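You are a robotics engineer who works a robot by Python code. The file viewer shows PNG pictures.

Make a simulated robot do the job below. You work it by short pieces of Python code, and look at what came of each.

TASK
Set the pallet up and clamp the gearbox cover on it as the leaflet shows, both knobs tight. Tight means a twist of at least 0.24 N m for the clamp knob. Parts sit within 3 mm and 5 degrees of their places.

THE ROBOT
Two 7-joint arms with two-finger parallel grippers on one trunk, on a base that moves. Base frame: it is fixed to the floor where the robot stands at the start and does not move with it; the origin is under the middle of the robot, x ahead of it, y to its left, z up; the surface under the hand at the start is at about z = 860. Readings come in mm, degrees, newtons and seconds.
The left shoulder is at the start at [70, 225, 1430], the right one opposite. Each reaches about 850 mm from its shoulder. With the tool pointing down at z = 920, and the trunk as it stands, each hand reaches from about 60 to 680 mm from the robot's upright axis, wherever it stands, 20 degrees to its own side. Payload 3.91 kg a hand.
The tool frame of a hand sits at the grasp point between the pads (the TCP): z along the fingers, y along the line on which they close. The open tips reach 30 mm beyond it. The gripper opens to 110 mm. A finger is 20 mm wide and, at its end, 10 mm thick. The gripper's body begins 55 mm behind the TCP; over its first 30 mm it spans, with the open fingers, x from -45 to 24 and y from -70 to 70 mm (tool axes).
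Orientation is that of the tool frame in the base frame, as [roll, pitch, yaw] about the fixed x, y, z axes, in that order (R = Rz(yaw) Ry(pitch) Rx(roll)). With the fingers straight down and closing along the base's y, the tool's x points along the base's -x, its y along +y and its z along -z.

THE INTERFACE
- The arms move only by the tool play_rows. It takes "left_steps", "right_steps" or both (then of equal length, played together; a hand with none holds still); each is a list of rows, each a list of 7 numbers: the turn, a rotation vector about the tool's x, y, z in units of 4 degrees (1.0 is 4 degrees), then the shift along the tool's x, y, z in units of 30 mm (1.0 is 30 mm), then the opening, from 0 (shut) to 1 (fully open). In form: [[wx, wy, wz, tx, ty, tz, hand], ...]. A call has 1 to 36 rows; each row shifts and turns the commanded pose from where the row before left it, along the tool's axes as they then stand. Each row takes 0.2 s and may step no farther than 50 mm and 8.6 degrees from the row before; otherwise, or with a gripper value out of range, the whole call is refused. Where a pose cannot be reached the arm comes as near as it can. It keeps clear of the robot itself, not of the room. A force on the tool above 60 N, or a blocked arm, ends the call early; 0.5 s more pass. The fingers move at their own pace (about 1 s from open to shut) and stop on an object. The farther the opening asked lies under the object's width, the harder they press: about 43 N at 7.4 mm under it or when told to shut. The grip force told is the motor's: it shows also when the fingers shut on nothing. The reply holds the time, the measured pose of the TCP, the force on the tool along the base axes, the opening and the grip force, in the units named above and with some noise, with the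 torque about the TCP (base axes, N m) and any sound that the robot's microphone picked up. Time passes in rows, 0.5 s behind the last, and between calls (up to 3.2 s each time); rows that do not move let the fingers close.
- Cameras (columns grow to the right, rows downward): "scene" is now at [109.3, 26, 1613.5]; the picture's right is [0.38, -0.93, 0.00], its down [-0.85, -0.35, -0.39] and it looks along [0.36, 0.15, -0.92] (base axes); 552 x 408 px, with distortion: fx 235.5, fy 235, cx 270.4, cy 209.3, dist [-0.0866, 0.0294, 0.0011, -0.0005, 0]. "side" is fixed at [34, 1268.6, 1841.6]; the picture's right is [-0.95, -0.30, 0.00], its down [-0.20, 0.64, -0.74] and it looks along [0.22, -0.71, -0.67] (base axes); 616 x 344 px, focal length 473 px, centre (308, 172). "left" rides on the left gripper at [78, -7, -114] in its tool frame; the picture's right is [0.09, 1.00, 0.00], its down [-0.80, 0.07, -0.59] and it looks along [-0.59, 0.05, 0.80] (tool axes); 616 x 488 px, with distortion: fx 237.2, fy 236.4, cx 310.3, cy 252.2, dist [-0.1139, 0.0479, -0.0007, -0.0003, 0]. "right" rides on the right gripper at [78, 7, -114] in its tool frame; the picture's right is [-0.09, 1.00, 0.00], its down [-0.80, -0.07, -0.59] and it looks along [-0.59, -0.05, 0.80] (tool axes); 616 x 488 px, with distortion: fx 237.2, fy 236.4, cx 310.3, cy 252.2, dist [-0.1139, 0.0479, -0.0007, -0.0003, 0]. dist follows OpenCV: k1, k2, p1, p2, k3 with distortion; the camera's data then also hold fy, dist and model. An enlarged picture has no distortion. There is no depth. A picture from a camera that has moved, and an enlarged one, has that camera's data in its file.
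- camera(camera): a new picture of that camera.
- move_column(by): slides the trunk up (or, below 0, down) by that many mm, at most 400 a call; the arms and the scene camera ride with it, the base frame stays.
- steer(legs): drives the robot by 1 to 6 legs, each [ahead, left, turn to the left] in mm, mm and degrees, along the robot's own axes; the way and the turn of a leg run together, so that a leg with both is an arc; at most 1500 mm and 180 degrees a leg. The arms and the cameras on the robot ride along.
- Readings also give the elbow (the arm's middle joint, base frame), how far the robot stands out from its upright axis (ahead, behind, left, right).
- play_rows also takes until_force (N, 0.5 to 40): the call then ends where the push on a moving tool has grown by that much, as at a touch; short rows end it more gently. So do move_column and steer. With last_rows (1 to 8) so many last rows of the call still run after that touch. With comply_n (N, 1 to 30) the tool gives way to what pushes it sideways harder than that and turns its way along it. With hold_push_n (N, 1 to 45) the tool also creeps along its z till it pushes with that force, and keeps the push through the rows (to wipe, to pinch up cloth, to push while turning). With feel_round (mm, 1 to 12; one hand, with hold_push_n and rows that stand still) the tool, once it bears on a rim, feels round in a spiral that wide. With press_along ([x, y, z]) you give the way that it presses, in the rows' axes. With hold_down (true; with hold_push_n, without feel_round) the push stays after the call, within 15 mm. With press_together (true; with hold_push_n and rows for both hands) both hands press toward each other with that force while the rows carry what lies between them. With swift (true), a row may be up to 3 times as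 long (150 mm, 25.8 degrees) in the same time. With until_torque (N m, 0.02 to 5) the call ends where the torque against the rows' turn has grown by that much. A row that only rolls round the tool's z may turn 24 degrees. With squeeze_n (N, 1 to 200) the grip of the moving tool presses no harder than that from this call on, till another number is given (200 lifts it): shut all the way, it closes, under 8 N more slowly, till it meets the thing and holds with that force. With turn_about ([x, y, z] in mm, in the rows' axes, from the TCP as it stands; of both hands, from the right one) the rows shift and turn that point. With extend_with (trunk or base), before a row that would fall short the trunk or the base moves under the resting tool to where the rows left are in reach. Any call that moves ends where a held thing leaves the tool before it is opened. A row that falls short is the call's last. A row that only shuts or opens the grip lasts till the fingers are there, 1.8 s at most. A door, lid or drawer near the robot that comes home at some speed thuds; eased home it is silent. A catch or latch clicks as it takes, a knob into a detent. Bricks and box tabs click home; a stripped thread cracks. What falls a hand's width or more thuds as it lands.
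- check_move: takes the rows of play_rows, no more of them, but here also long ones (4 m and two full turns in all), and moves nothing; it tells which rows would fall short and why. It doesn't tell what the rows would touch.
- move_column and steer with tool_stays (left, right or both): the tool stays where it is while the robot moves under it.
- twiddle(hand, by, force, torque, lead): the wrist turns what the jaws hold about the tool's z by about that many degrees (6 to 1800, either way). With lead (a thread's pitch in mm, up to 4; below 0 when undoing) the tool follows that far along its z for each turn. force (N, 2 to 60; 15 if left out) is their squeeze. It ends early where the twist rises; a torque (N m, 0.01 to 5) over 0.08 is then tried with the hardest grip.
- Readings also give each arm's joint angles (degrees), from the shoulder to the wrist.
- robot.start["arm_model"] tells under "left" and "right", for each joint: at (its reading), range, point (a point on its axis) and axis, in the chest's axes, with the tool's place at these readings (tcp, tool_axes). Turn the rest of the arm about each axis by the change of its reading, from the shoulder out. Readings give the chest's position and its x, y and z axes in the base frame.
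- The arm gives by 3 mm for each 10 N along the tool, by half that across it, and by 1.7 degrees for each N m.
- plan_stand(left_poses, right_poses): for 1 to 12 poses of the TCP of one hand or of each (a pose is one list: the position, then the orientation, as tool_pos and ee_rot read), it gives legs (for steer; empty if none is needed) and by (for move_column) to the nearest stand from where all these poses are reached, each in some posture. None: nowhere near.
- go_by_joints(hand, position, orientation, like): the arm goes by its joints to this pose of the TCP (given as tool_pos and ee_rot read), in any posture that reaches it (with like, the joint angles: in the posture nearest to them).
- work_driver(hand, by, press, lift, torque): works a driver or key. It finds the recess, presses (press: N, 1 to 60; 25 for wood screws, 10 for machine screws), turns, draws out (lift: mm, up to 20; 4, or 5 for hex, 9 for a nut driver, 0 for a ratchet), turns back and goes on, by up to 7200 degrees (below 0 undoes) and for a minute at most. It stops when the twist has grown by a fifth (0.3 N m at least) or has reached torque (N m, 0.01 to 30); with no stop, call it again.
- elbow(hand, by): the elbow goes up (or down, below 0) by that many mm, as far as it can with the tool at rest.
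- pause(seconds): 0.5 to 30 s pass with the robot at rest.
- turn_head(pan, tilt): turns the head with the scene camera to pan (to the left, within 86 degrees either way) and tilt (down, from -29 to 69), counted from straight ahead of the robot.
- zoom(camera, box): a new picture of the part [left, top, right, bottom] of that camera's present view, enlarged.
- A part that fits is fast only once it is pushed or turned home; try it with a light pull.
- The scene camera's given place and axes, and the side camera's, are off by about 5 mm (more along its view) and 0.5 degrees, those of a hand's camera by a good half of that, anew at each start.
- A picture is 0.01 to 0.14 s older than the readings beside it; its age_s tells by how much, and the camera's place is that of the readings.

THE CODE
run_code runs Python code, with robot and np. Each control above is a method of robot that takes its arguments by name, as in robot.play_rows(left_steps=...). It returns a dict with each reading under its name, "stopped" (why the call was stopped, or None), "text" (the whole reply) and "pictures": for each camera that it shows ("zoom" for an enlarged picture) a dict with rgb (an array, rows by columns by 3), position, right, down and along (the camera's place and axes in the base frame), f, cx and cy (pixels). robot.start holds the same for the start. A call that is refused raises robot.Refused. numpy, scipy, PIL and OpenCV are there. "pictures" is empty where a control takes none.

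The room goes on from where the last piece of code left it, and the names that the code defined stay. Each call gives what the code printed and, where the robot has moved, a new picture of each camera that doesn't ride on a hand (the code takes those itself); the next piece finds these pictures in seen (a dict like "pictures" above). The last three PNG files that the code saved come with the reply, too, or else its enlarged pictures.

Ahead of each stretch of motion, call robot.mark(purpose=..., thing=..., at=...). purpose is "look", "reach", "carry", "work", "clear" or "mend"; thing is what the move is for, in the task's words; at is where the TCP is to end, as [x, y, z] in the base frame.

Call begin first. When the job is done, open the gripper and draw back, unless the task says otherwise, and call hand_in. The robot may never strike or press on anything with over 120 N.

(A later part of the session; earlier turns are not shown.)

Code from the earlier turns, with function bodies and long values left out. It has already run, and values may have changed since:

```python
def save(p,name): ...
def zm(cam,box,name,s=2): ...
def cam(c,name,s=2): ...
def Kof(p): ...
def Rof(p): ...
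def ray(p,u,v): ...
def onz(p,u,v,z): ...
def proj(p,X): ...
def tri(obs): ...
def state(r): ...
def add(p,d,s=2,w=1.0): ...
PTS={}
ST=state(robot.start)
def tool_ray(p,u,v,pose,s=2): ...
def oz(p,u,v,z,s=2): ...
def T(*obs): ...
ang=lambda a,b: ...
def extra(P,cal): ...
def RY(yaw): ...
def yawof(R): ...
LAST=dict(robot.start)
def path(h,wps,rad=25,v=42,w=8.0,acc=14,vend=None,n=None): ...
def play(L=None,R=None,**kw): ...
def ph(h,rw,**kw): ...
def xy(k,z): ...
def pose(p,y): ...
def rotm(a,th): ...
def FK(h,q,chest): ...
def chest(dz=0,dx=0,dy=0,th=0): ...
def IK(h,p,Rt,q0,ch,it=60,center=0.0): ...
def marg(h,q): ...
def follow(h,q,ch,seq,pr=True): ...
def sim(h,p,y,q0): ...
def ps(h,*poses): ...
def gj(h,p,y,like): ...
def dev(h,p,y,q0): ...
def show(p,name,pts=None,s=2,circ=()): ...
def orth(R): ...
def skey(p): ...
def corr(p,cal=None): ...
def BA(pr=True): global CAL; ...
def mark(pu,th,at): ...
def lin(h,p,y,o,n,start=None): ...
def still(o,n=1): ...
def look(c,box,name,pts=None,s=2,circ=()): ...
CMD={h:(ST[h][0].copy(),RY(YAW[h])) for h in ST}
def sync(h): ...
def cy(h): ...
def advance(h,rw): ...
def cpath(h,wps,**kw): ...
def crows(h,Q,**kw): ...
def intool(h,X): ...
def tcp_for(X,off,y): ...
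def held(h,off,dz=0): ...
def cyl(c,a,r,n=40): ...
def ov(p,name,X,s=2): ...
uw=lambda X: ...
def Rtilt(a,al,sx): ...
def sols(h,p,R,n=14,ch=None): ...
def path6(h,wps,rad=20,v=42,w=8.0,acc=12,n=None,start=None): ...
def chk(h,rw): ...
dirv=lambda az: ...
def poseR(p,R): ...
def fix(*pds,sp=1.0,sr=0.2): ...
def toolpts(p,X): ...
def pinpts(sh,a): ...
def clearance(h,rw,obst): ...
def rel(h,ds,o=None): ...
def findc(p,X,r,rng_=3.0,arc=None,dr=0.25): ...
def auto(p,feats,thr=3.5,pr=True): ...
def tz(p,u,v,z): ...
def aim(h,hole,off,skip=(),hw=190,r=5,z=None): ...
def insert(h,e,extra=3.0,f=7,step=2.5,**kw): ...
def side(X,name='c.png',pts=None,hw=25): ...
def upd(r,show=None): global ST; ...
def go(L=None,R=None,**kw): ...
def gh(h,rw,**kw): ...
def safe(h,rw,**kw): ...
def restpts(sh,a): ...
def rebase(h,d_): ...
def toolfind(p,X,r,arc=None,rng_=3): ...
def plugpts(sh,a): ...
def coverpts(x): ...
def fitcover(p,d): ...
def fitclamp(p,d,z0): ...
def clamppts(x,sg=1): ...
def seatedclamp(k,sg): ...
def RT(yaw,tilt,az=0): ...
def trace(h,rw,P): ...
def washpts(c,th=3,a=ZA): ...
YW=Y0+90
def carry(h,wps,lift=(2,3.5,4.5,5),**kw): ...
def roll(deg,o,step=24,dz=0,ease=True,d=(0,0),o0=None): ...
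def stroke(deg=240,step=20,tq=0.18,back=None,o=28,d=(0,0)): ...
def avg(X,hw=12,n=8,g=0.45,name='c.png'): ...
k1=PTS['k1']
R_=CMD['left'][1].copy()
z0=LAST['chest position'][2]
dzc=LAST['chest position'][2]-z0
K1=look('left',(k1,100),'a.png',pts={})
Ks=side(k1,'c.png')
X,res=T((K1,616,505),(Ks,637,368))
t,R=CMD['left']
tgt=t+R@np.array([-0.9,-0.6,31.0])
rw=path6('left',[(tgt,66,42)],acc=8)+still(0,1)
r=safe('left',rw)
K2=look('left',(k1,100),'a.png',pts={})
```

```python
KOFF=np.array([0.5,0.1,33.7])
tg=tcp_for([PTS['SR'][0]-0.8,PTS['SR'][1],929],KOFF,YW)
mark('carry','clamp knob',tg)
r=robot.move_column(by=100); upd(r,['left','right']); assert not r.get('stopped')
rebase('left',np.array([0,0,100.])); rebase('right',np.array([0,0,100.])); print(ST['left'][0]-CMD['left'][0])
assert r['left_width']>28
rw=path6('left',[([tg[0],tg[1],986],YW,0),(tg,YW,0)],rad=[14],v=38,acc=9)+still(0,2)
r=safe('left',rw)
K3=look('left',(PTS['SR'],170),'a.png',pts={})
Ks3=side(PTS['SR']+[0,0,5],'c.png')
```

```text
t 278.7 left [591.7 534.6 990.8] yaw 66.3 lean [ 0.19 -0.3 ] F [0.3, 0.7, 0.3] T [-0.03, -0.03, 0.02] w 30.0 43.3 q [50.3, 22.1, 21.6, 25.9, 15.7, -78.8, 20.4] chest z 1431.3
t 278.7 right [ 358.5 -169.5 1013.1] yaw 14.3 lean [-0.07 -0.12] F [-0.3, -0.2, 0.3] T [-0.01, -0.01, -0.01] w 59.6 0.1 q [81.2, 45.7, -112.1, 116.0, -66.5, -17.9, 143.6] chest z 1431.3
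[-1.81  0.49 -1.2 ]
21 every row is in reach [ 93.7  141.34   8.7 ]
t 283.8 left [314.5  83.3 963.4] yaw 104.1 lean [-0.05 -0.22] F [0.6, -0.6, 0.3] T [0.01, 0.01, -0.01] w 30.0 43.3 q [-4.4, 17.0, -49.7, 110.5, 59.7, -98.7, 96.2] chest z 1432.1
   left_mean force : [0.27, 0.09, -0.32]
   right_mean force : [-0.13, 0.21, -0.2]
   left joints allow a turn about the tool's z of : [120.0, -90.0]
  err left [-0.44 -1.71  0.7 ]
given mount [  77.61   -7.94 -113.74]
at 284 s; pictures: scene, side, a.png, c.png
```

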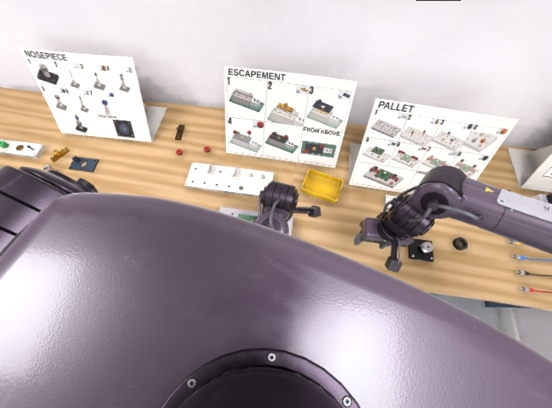

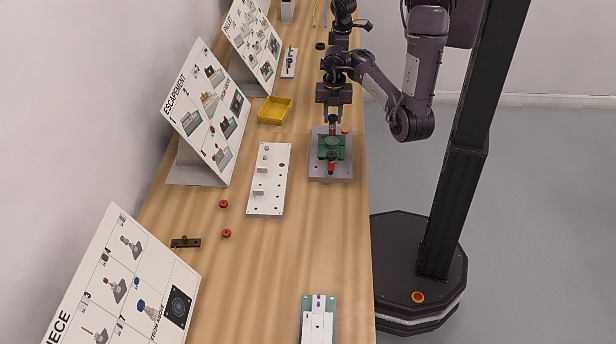

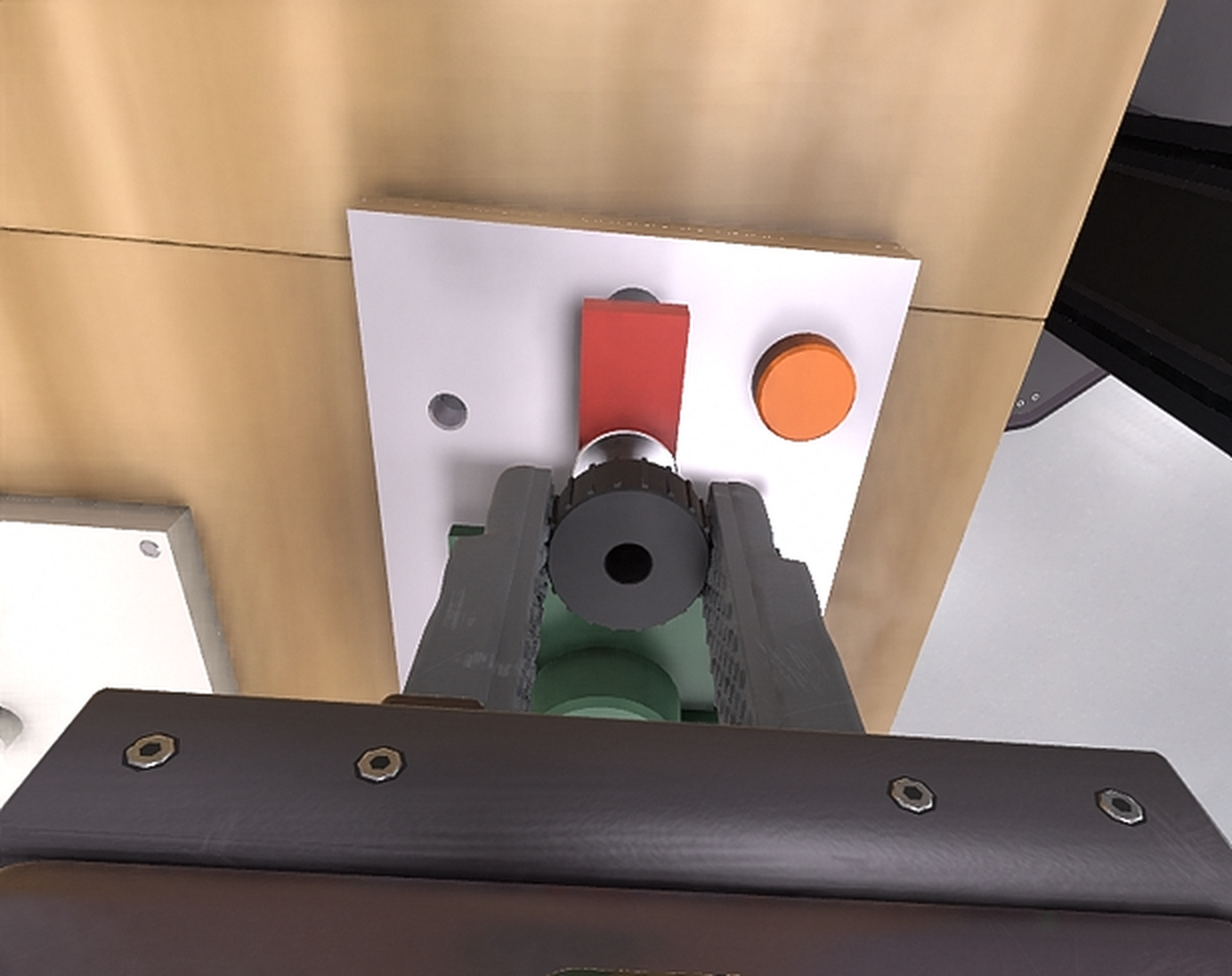

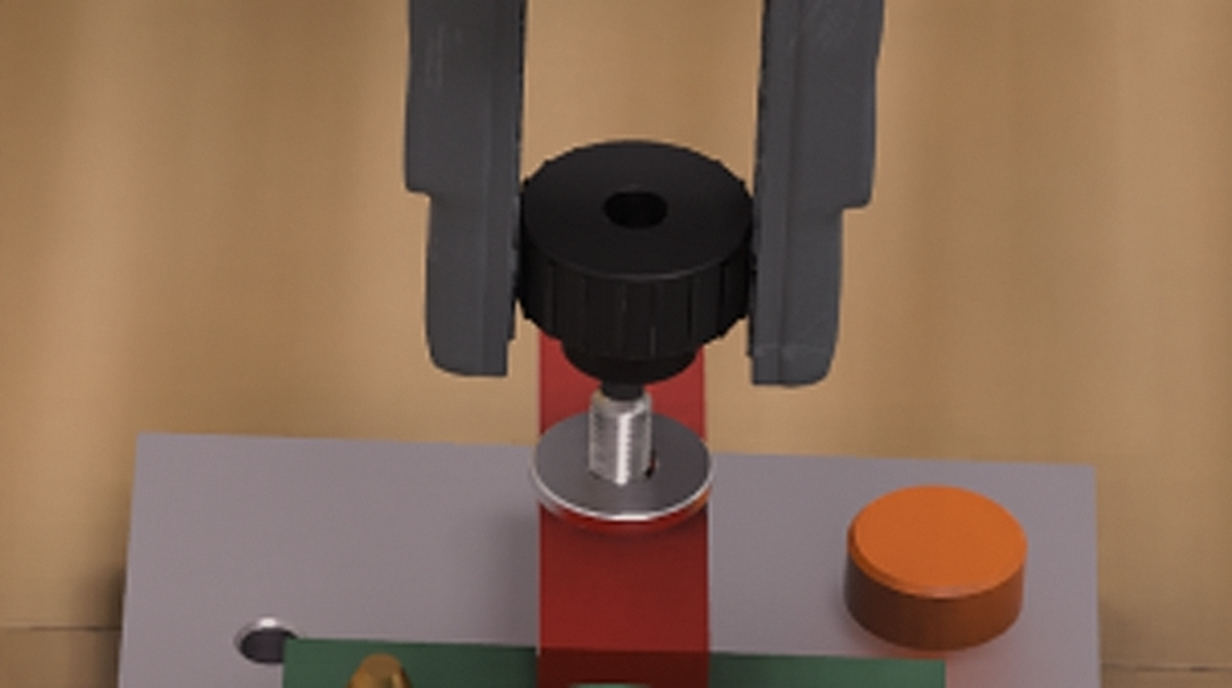

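```python
for n in ['OR','cFR','cNR']: print(n,PTS[n],proj(corr(K3),PTS[n])*2-.5)
tt,RR=fix((K3,{'OR':(448,411),'cFR':(347,210),'cNR':(921,260)}))
print(tt,np.degrees(RR[:2,2]))
kt=tz(K3,629,564,11.5); print(kt, tt+RR@kt-PTS['SR'])
X,res=T((K3,629,564),(Ks3,636,208)); print('top',X,res,RR.T@(X-tt), X-PTS['SR'])
print('side shift',oz(Ks3,139,433,880.2)-PTS['cFR'],oz(Ks3,1094,466,880.2)-PTS['cNR'],oz(Ks3,269,641,880.2)-PTS['OR'])
a=np.arange(0,6.28,.3)
ov(Ks3,'c.png',[PTS['OR'],PTS['SR']]+list(np.array([*PTS['SR'][:2],911.6])+4*np.c_[np.cos(a),np.sin(a),0*a])+list(np.array([*PTS['SR'][:2],X[2]])+4.3*np.c_[np.cos(a),np.sin(a),0*a]))
```

```text
OR [359.12  95.81 880.17] [[444.21 409.23]]
cFR [389.95  57.23 880.19] [[340.87 205.31]]
cNR [263.85  25.13 880.17] [[916.74 257.24]]
bias [ 1.1  -0.3   0.08 -0.01 -0.08 -0.04] res px [ 0.75  0.76 -0.66 -1.12 -0.48  0.24]
[315.6   83.   963.48] [ 0.03 -0.23]
[ 0.36  0.41 11.5 ] [-0.48 -1.99 28.3 ]
top [315.76  82.66 951.92] [0.49, 0.49] [ 0.33 -0.08 11.56] [-0.01 -1.84 28.24]
side shift [-0.11  0.61  0.01] [ 0.58 -0.15  0.03] [0.97 0.14 0.03]
at 284 s; pictures: c.png
```

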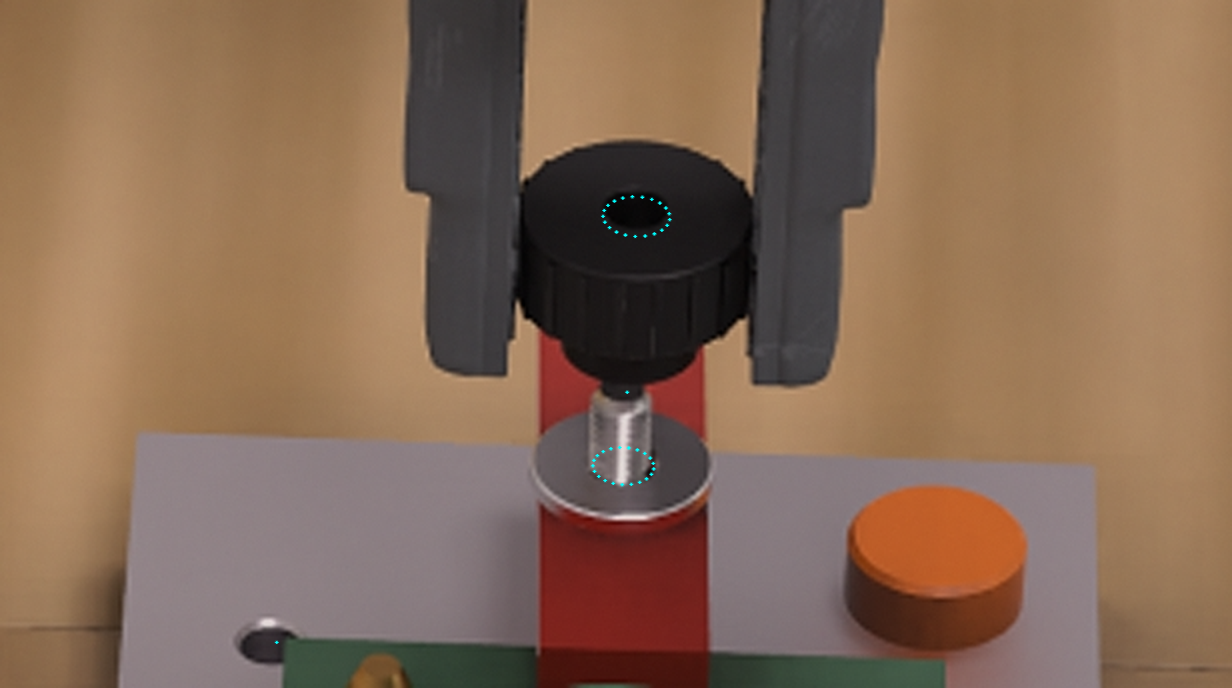

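```python
mark('carry','clamp knob',[316,84.5,951])
r=insert('left',np.array([-0.4,-1.6,11.0]),extra=1.2,f=4,step=2.0)
K4=look('left',(PTS['SR'],170),'a.png',pts={})
Ks4=side(PTS['SR']+[0,0,5],'c.png')
```

```text
t 286.0 left [315.5  86.5 950.8] yaw 104.1 lean [-0.05 -0.22] F [0.5, -0.3, -0.6] T [-0.01, -0.03, 0.01] w 29.7 42.8 q [-6.6, 14.9, -47.2, 108.7, 59.8, -95.9, 93.3] chest z 1432.1
STOPPED: stopped in row 7 (left hand): the force on the tool changed by as much as was asked; the commanded pose now lies on the row's line, as far along as the tool got
   left joints allow a turn about the tool's z of : [330.0, -90.0]
  err left [ 0.16 -0.11  0.3 ]
went down 12.600000000000023 of 11.0
given mount [  78.31   -7.04 -115.54]
at 286 s; pictures: scene, side, a.png, c.png
```

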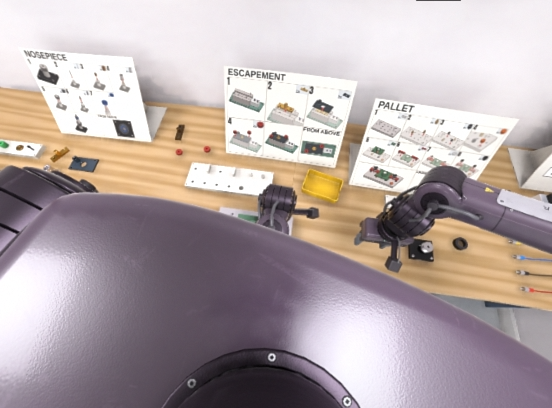

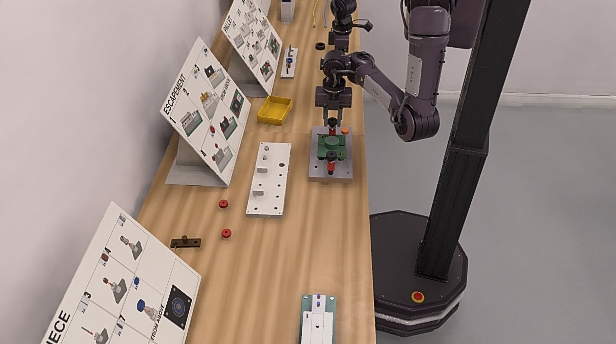

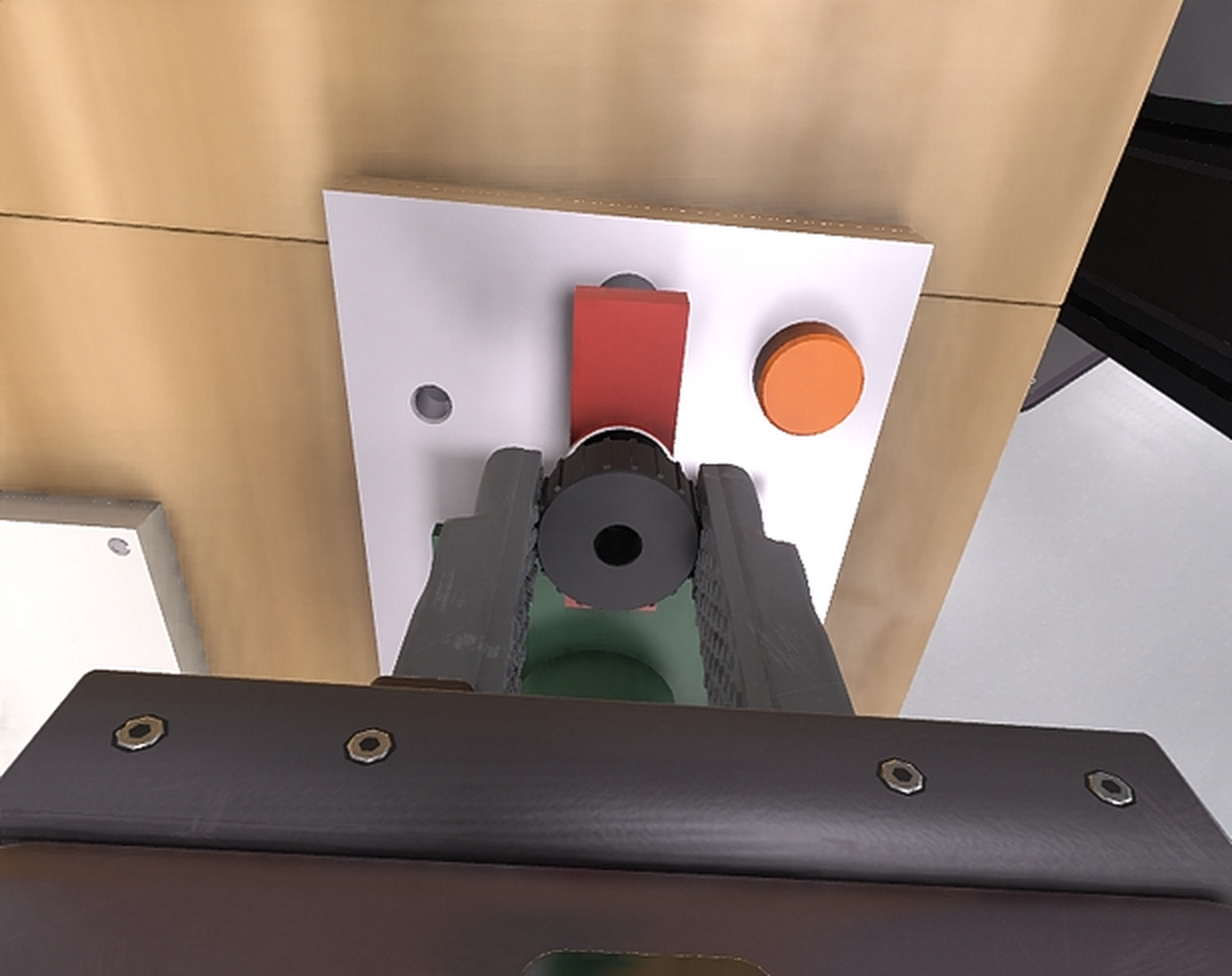

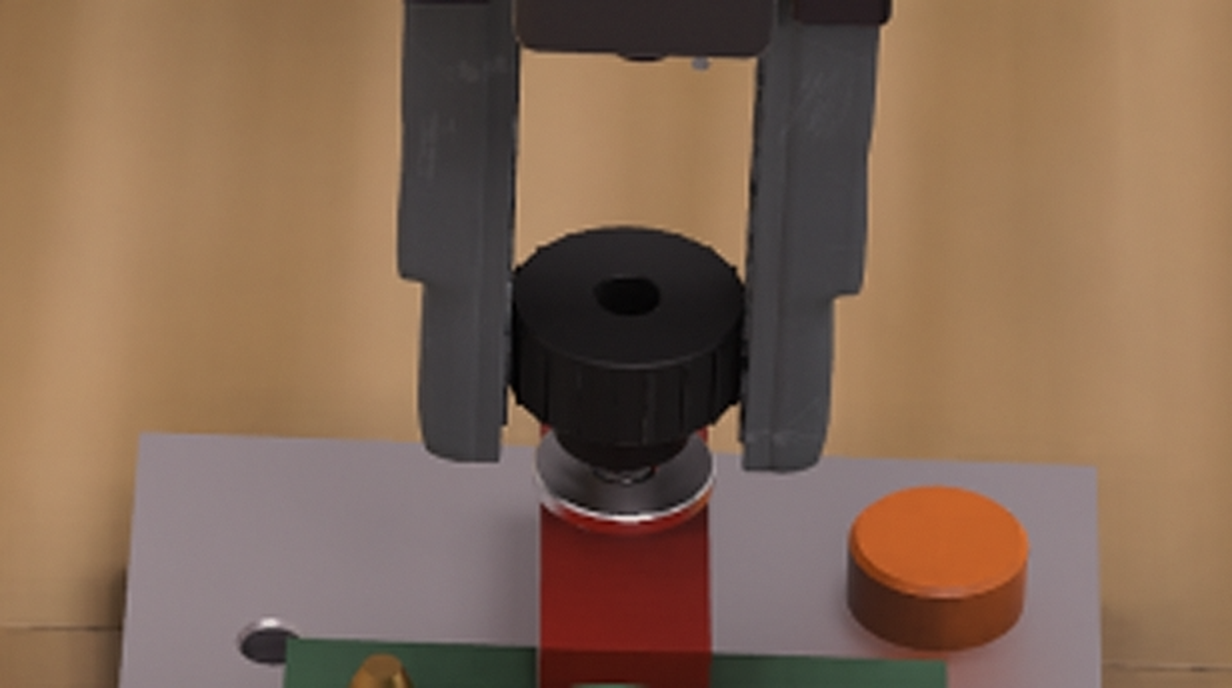

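```python
mark('work','clamp knob',[316,84.5,946])
rw=roll(275,28,step=20,dz=275/360*1.25)
t_=robot.check_move(left_steps=rw)['text']; print(t_); assert t_.startswith('every')
r=go(L=rw,until_torque=0.18)
K5=look('left',(PTS['SR'],170),'a.png',pts={})
Ks5=side(PTS['SR']+[0,0,5],'c.png')
```

```text
every row is in reach
t 289.4 left [314.1  84.  950.5] yaw 189.2 lean [-0.17 -0.23] F [-1.2, -2.6, 0.9] T [-0.05, -0.06, 0.03] w 30.5 14.8 q [-16.3, -1.6, -12.1, 108.7, -58.0, -95.5, -101.7] chest z 1431.3
   left joints allow a turn about the tool's z of : [60.0, -360.0]
  err left [-1.24 -2.61  0.65]
given mount [  79.34   -7.15 -113.1 ]
at 289 s; pictures: scene, side, a.png, c.png
```

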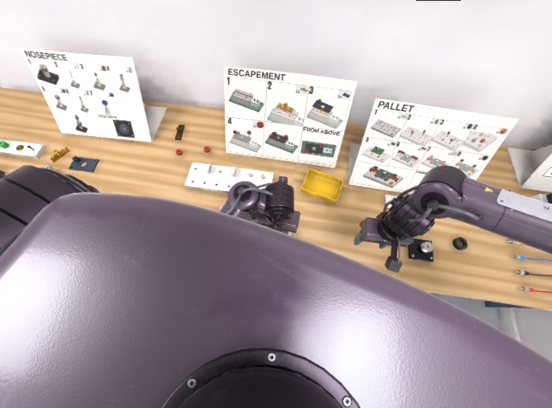

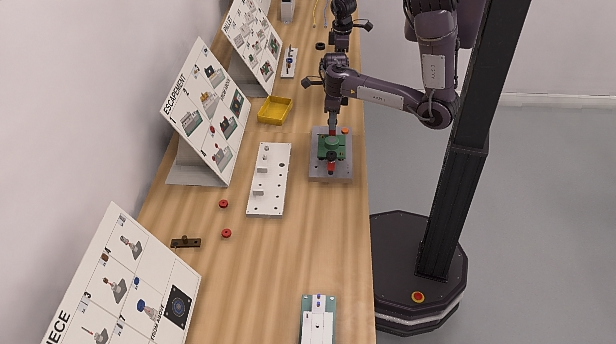

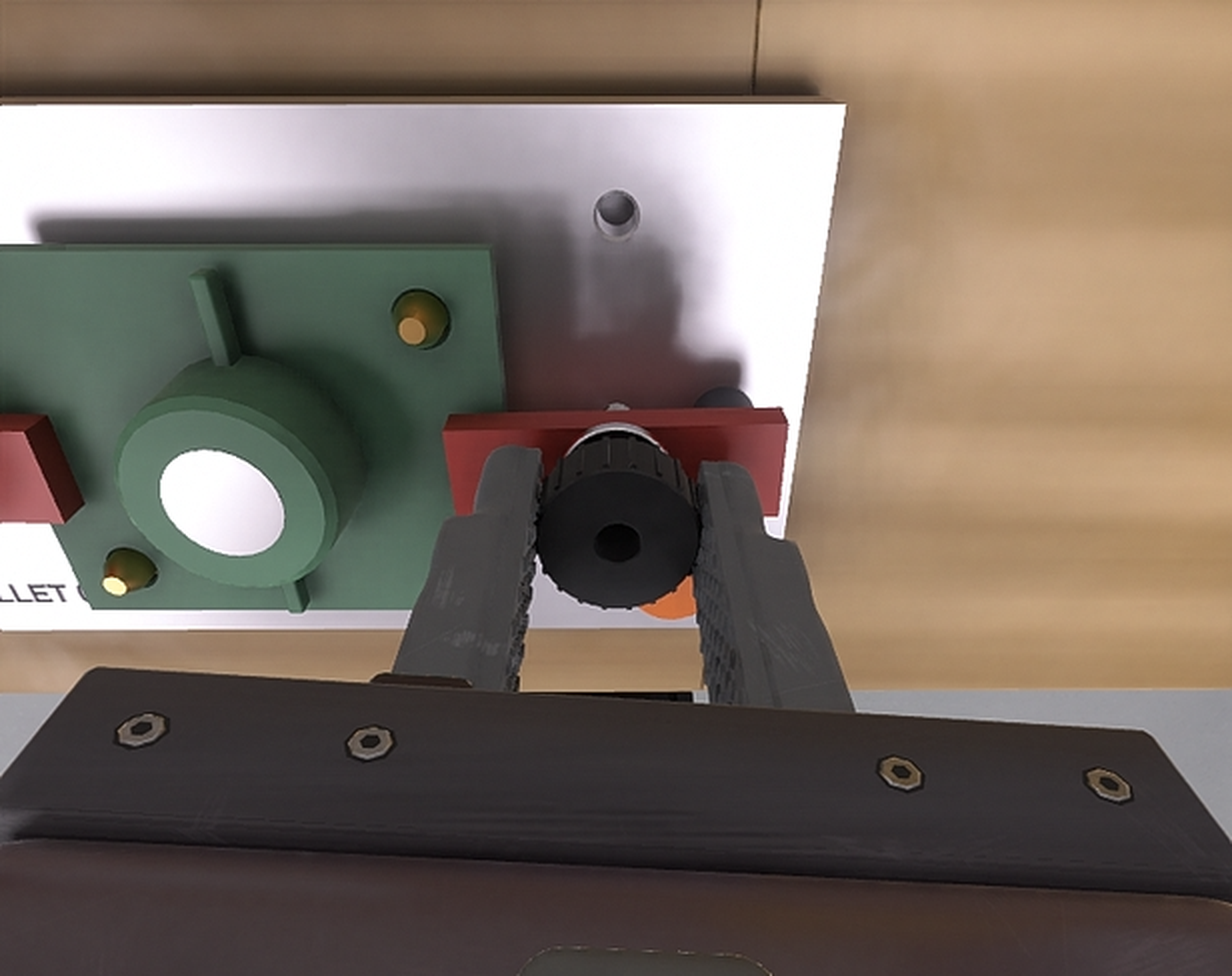

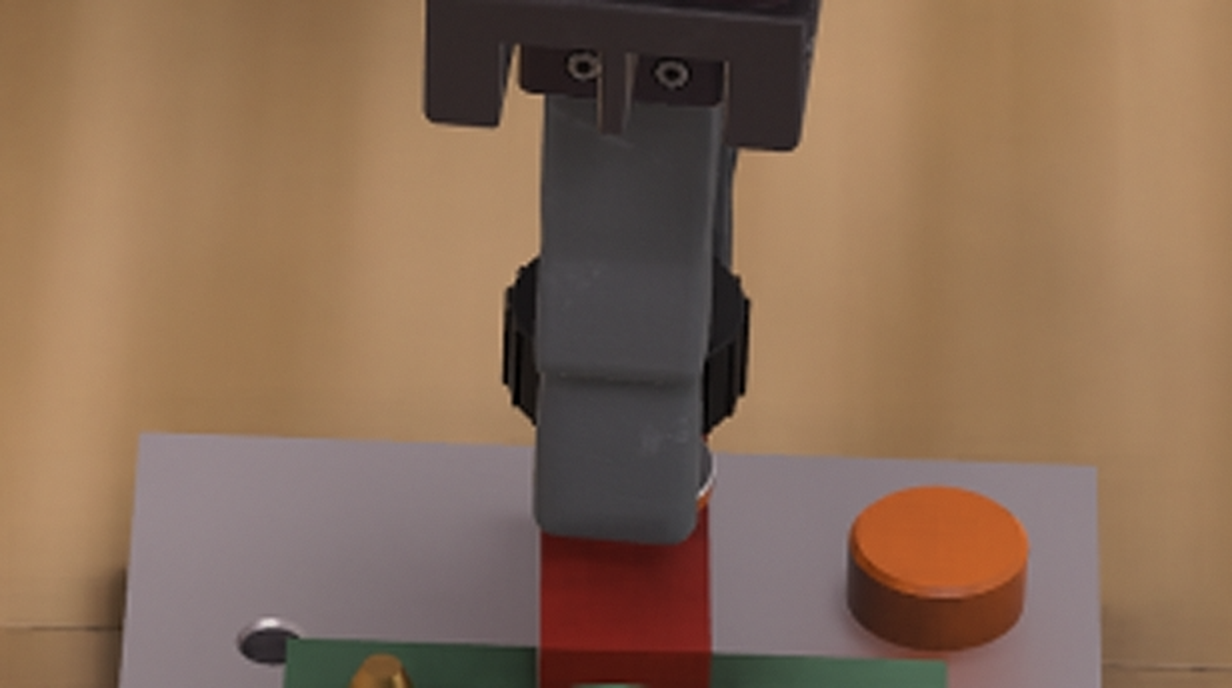

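```python
for i in range(3):
    r=stroke(deg=295,back=300,d=(-0.3,-0.9) if i==0 else (0,0))
    if r.get('stopped'): break
K5=look('left',(PTS['SR'],170),'a.png',pts={})
Ks5=side(PTS['SR']+[0,0,5],'c.png')
```

```text
t 293.3 left [312.6  84.4 948.8] yaw 129.8 lean [-0.01 -0.14] F [0.1, 0.1, -0.8] T [-0.02, -0.02, 0.03] w 41.3 0.1 q [-4.1, 15.1, -50.4, 107.0, 68.6, -96.8, 113.2] chest z 1430.2
   left joints allow a turn about the tool's z of : [360.0, -70.0]
  err left [-2.44 -1.31 -1.05]
t 297.5 left [314.7  84.5 947.8] yaw 194.3 lean [0.1  0.02] F [1.0, 0.9, 1.3] T [-0.04, -0.1, 0.01] w 30.5 12.7 q [-16.0, -0.7, -13.0, 108.5, -57.7, -95.1, -95.9] chest z 1430.2
   left joints allow a turn about the tool's z of : [70.0, -360.0]
  err left [-0.34 -1.21 -1.02]
t 301.4 left [314.6  84.3 947.2] yaw 134.5 lean [ 0.07 -0.21] F [0.1, 0.3, -0.2] T [0.03, 0.03, 0.0] w 41.6 0.0 q [-4.1, 14.6, -50.3, 106.5, 69.7, -96.4, 116.5] chest z 1430.2
   left joints allow a turn about the tool's z of : [360.0, -60.0]
  err left [-0.44 -1.41 -1.62]
t 305.6 left [314.7  84.5 946.8] yaw 199.3 lean [-0.06 -0.13] F [2.4, -0.5, 1.4] T [0.05, -0.01, 0.03] w 30.7 12.2 q [-16.0, -0.5, -13.1, 108.3, -56.9, -94.8, -91.5] chest z 1430.2
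   left joints allow a turn about the tool's z of : [90.0, -360.0]
  err left [-0.34 -1.21 -1.  ]
t 309.3 left [314.3  85.2 946.1] yaw 139.7 lean [0.06 0.08] F [-0.1, -0.1, 0.1] T [0.01, 0.0, 0.01] w 41.3 0.1 q [-4.4, 14.6, -50.0, 106.4, 68.7, -96.1, 122.5] chest z 1430.6
   left joints allow a turn about the tool's z of : [360.0, -60.0]
  err left [-0.74 -0.51 -1.7 ]
t 313.3 left [315.8  84.9 945.6] yaw 204.1 lean [-0.18 -0.08] F [0.4, 1.3, 1.3] T [0.04, -0.02, -0.01] w 30.7 11.9 q [-15.7, -0.6, -12.9, 107.8, -58.1, -94.6, -85.7] chest z 1430.6
   left joints allow a turn about the tool's z of : [100.0, -350.0]
  err left [ 0.76 -0.81 -1.17]
given mount [  77.28   -6.88 -114.67]
at 313 s; pictures: scene, side, a.png, c.png
```

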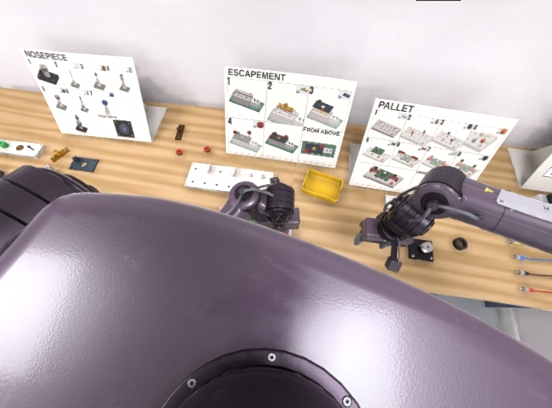

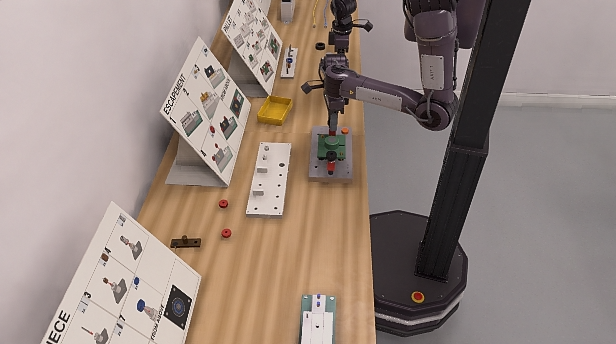

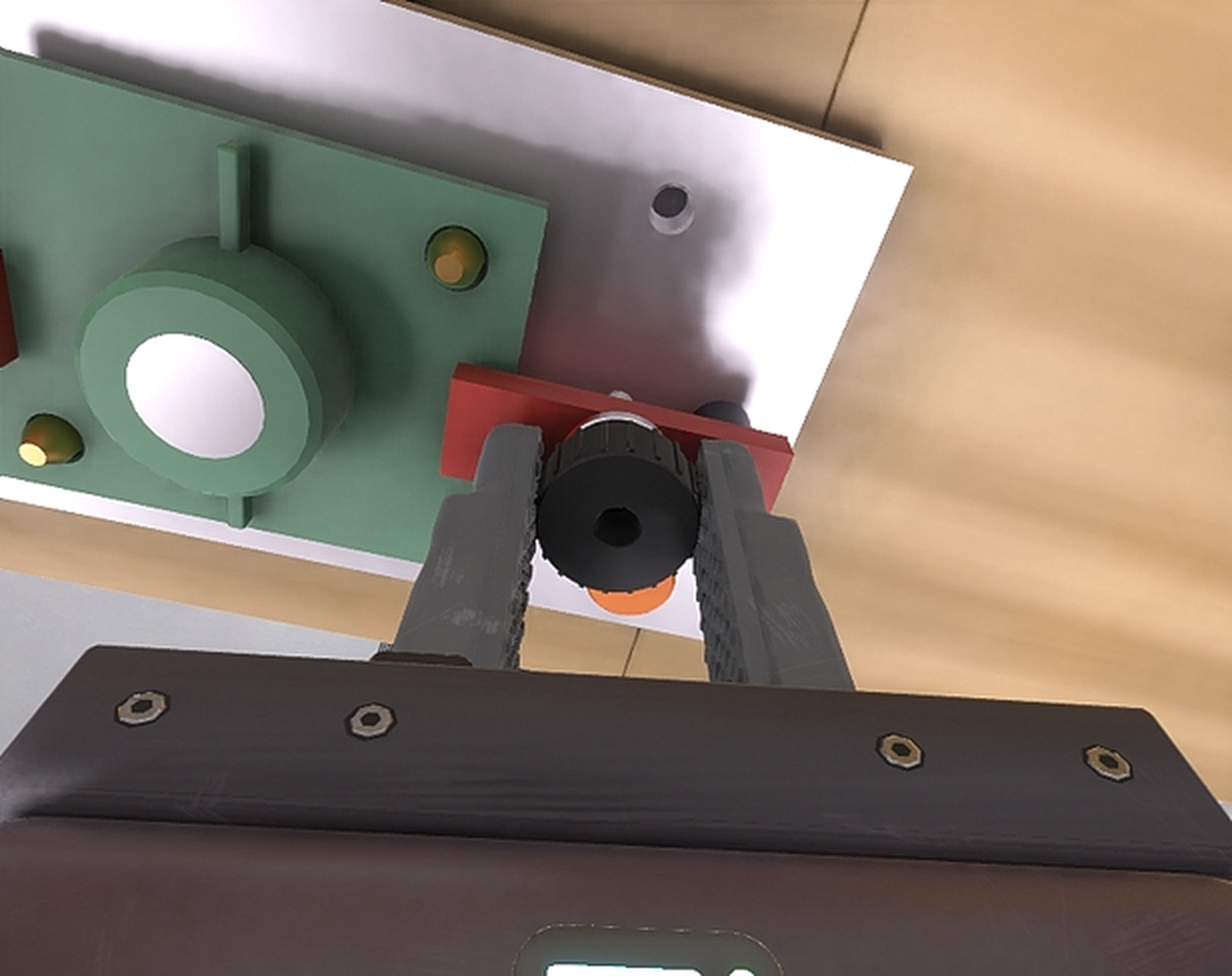

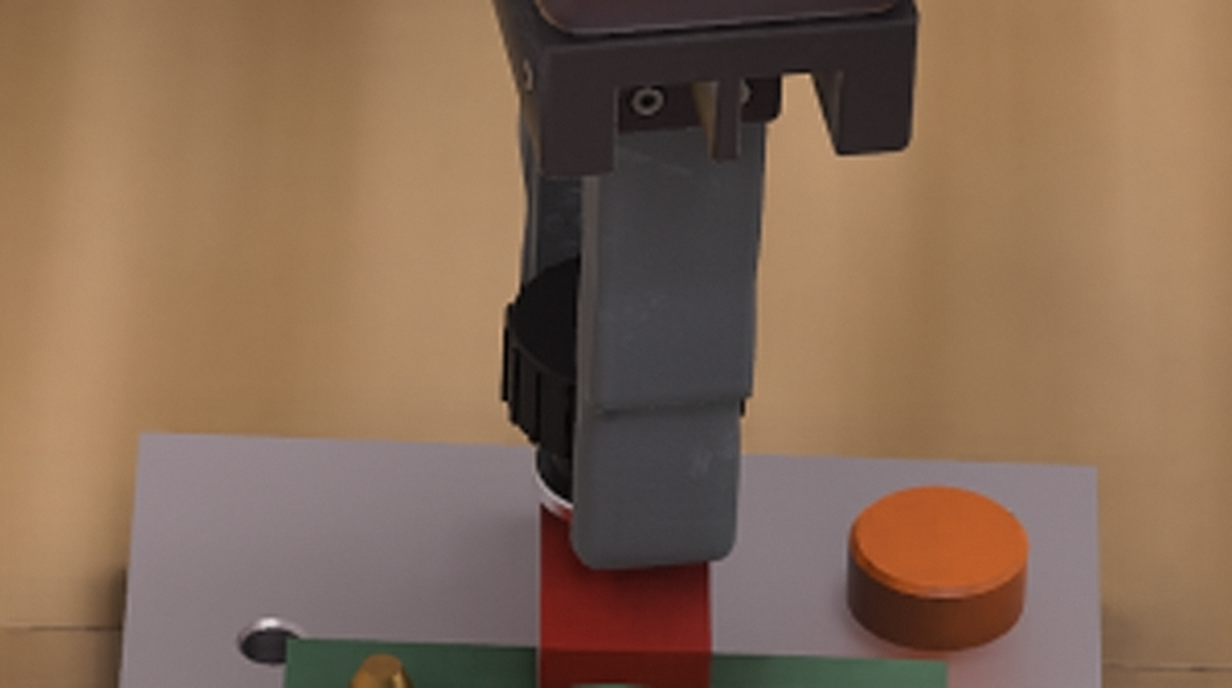

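```python
rw=still(41,1)+roll(-305,41,dz=-0.6); r=go(L=rw); assert not r.get('stopped')
rw=still(26.5,1)+roll(180,26.5,step=18,dz=0.62,ease=False)+roll(140,26.5,step=7,dz=0.45,ease=False)
t_=robot.check_move(left_steps=rw)['text']; assert t_.startswith('every'),t_
r=go(L=rw,until_torque=0.16)
K5=look('left',(PTS['SR'],170),'a.png',pts={})
Ks5=side(PTS['SR']+[0,0,5],'c.png')
```

```text
t 316.9 left [313.3  85.1 943.6] yaw 149.6 lean [ 0.26 -0.15] F [-0.5, 0.1, 0.5] T [-0.03, 0.03, 0.01] w 41.3 0.1 q [-4.5, 14.1, -49.9, 106.0, 71.0, -95.7, 129.8] chest z 1429.8
   left joints allow a turn about the tool's z of : [360.0, -50.0]
  err left [-1.74 -0.61 -3.77]
t 323.9 left [315.6  85.4 944.6] yaw 216.9 lean [-0.08 -0.06] F [0.7, -0.8, 1.7] T [-0.02, -0.01, -0.05] w 30.4 20.1 q [-15.6, 0.1, -13.5, 107.6, -57.1, -94.2, -73.1] chest z 1430.5
STOPPED: stopped in row 28 (left hand): the torque grew by the amount asked; the commanded pose is now the measured one
   left joints allow a turn about the tool's z of : [110.0, -340.0]
  err left [ 0.56 -0.31 -1.7 ]
given mount [  77.07   -6.64 -112.93]
at 324 s; pictures: scene, side, a.png, c.png
```

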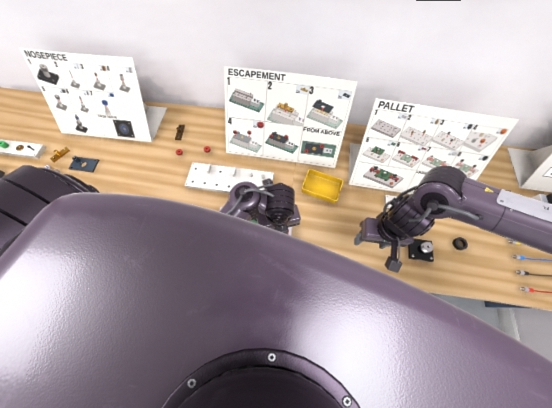

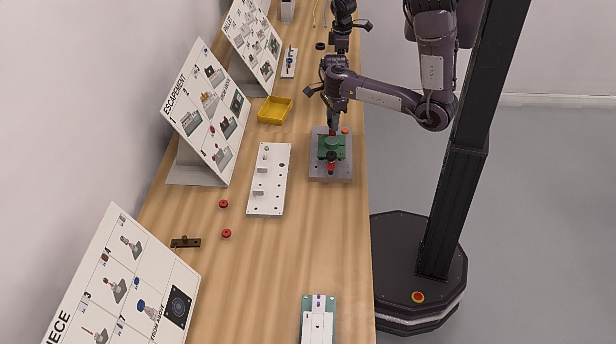

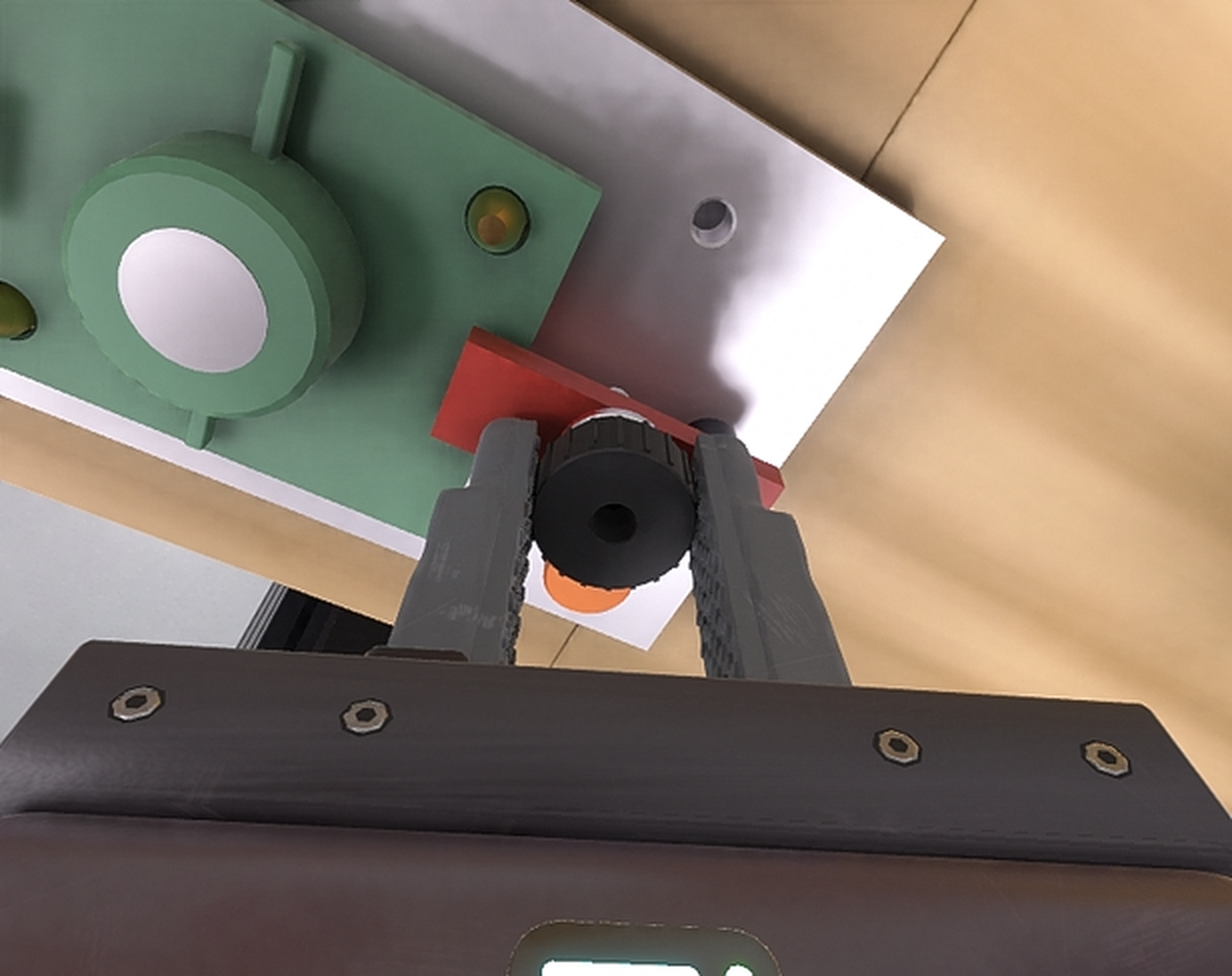

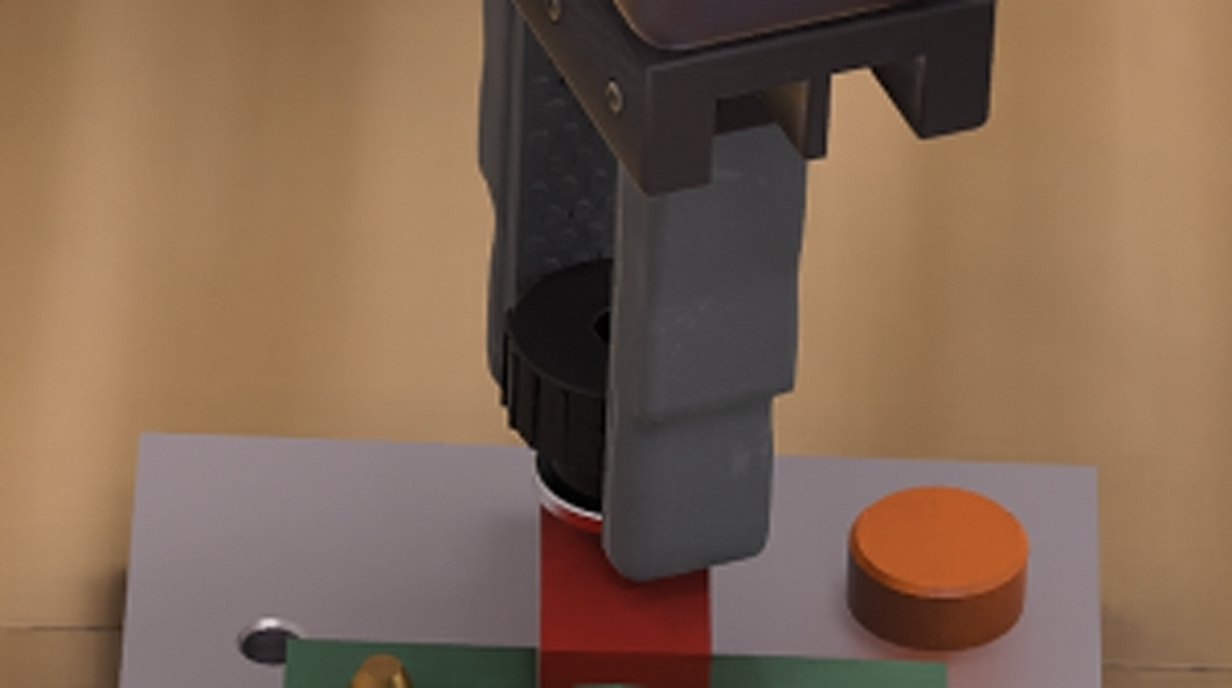

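```python
rw=still(0,1)+roll(18,0,step=3,ease=False)+still(0,1)
r=go(L=rw,until_torque=0.55)
print([l for l in r['text'].split('\n') if 'sound' in l or 'heard' in l])
Ks5=side(PTS['SR']+[0,0,5],'c.png')
```

```text
t 327.3 left [315.9  85.7 944.6] yaw 199.6 lean [-0.28 -0.1 ] F [-2.3, -1.9, -0.5] T [0.08, -0.08, 0.2] w 29.7 41.2 q [-14.8, -2.2, -11.2, 106.3, -64.3, -95.3, -85.9] chest z 1430.5
   left joints allow a turn about the tool's z of : [90.0, -360.0]
  err left [0.3 0.3 0. ]
[]
at 327 s; pictures: scene, side, c.png
```

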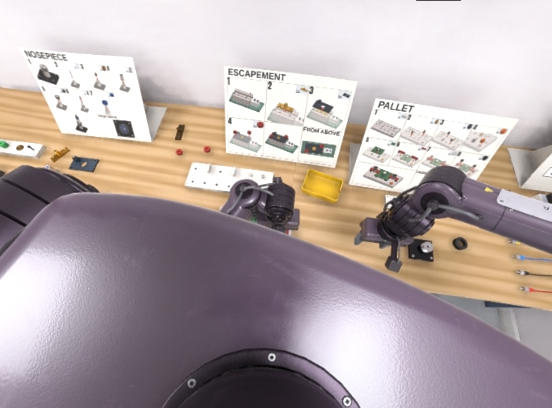

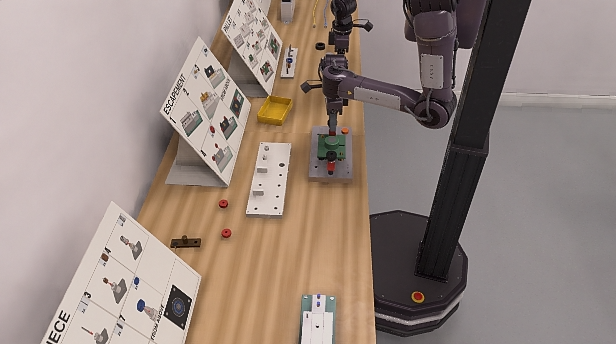

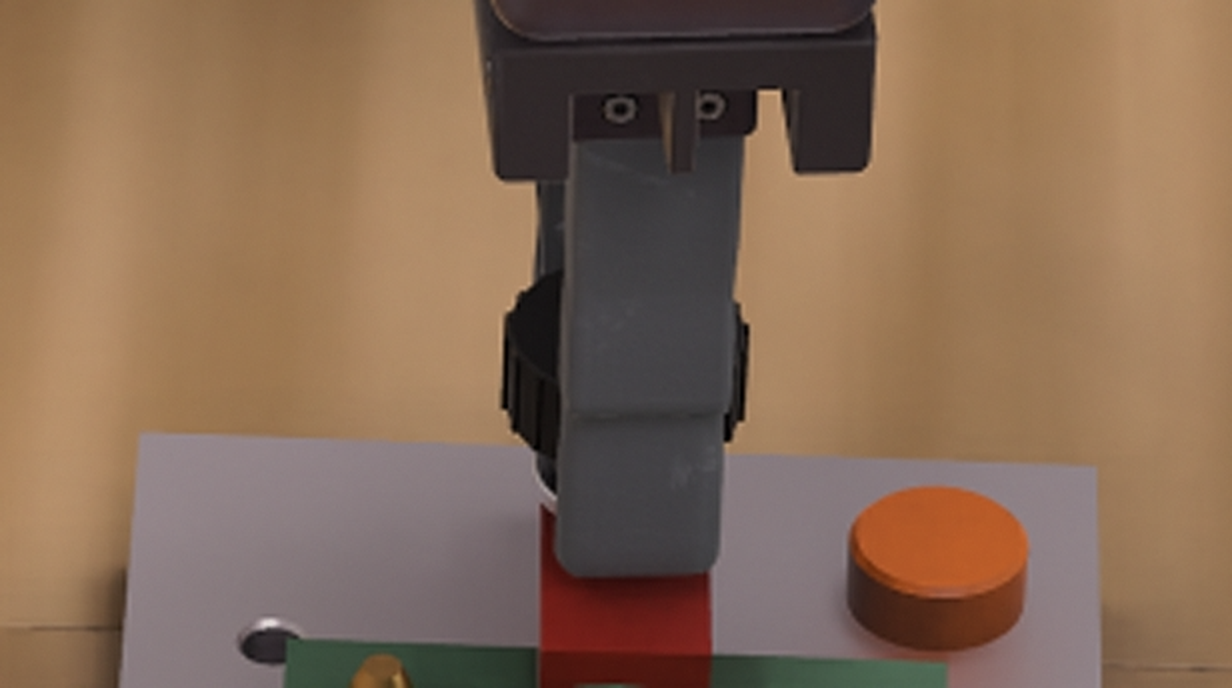

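```python
rw=roll(10,0,step=2.5,ease=False)
r=go(L=rw,until_torque=0.45)
print([l for l in r['text'].split('\n') if 'sound' in l or 'heard' in l])
Ks5=side(PTS['SR']+[0,0,5],'c.png')
K5=look('left',(PTS['SR'],100),'a.png',pts={})
```

```text
t 328.7 left [315.7  85.7 944.6] yaw 190.0 lean [-0.1  -0.02] F [-0.8, -0.2, 0.5] T [-0.06, -0.03, 0.44] w 29.7 41.5 q [-14.5, -2.6, -10.7, 106.0, -68.1, -95.6, -92.1] chest z 1430.5
   left joints allow a turn about the tool's z of : [80.0, -360.0]
  err left [0.1 0.3 0. ]
[]
given mount [  78.64   -6.   -113.54]
at 329 s; pictures: scene, side, c.png, a.png
```

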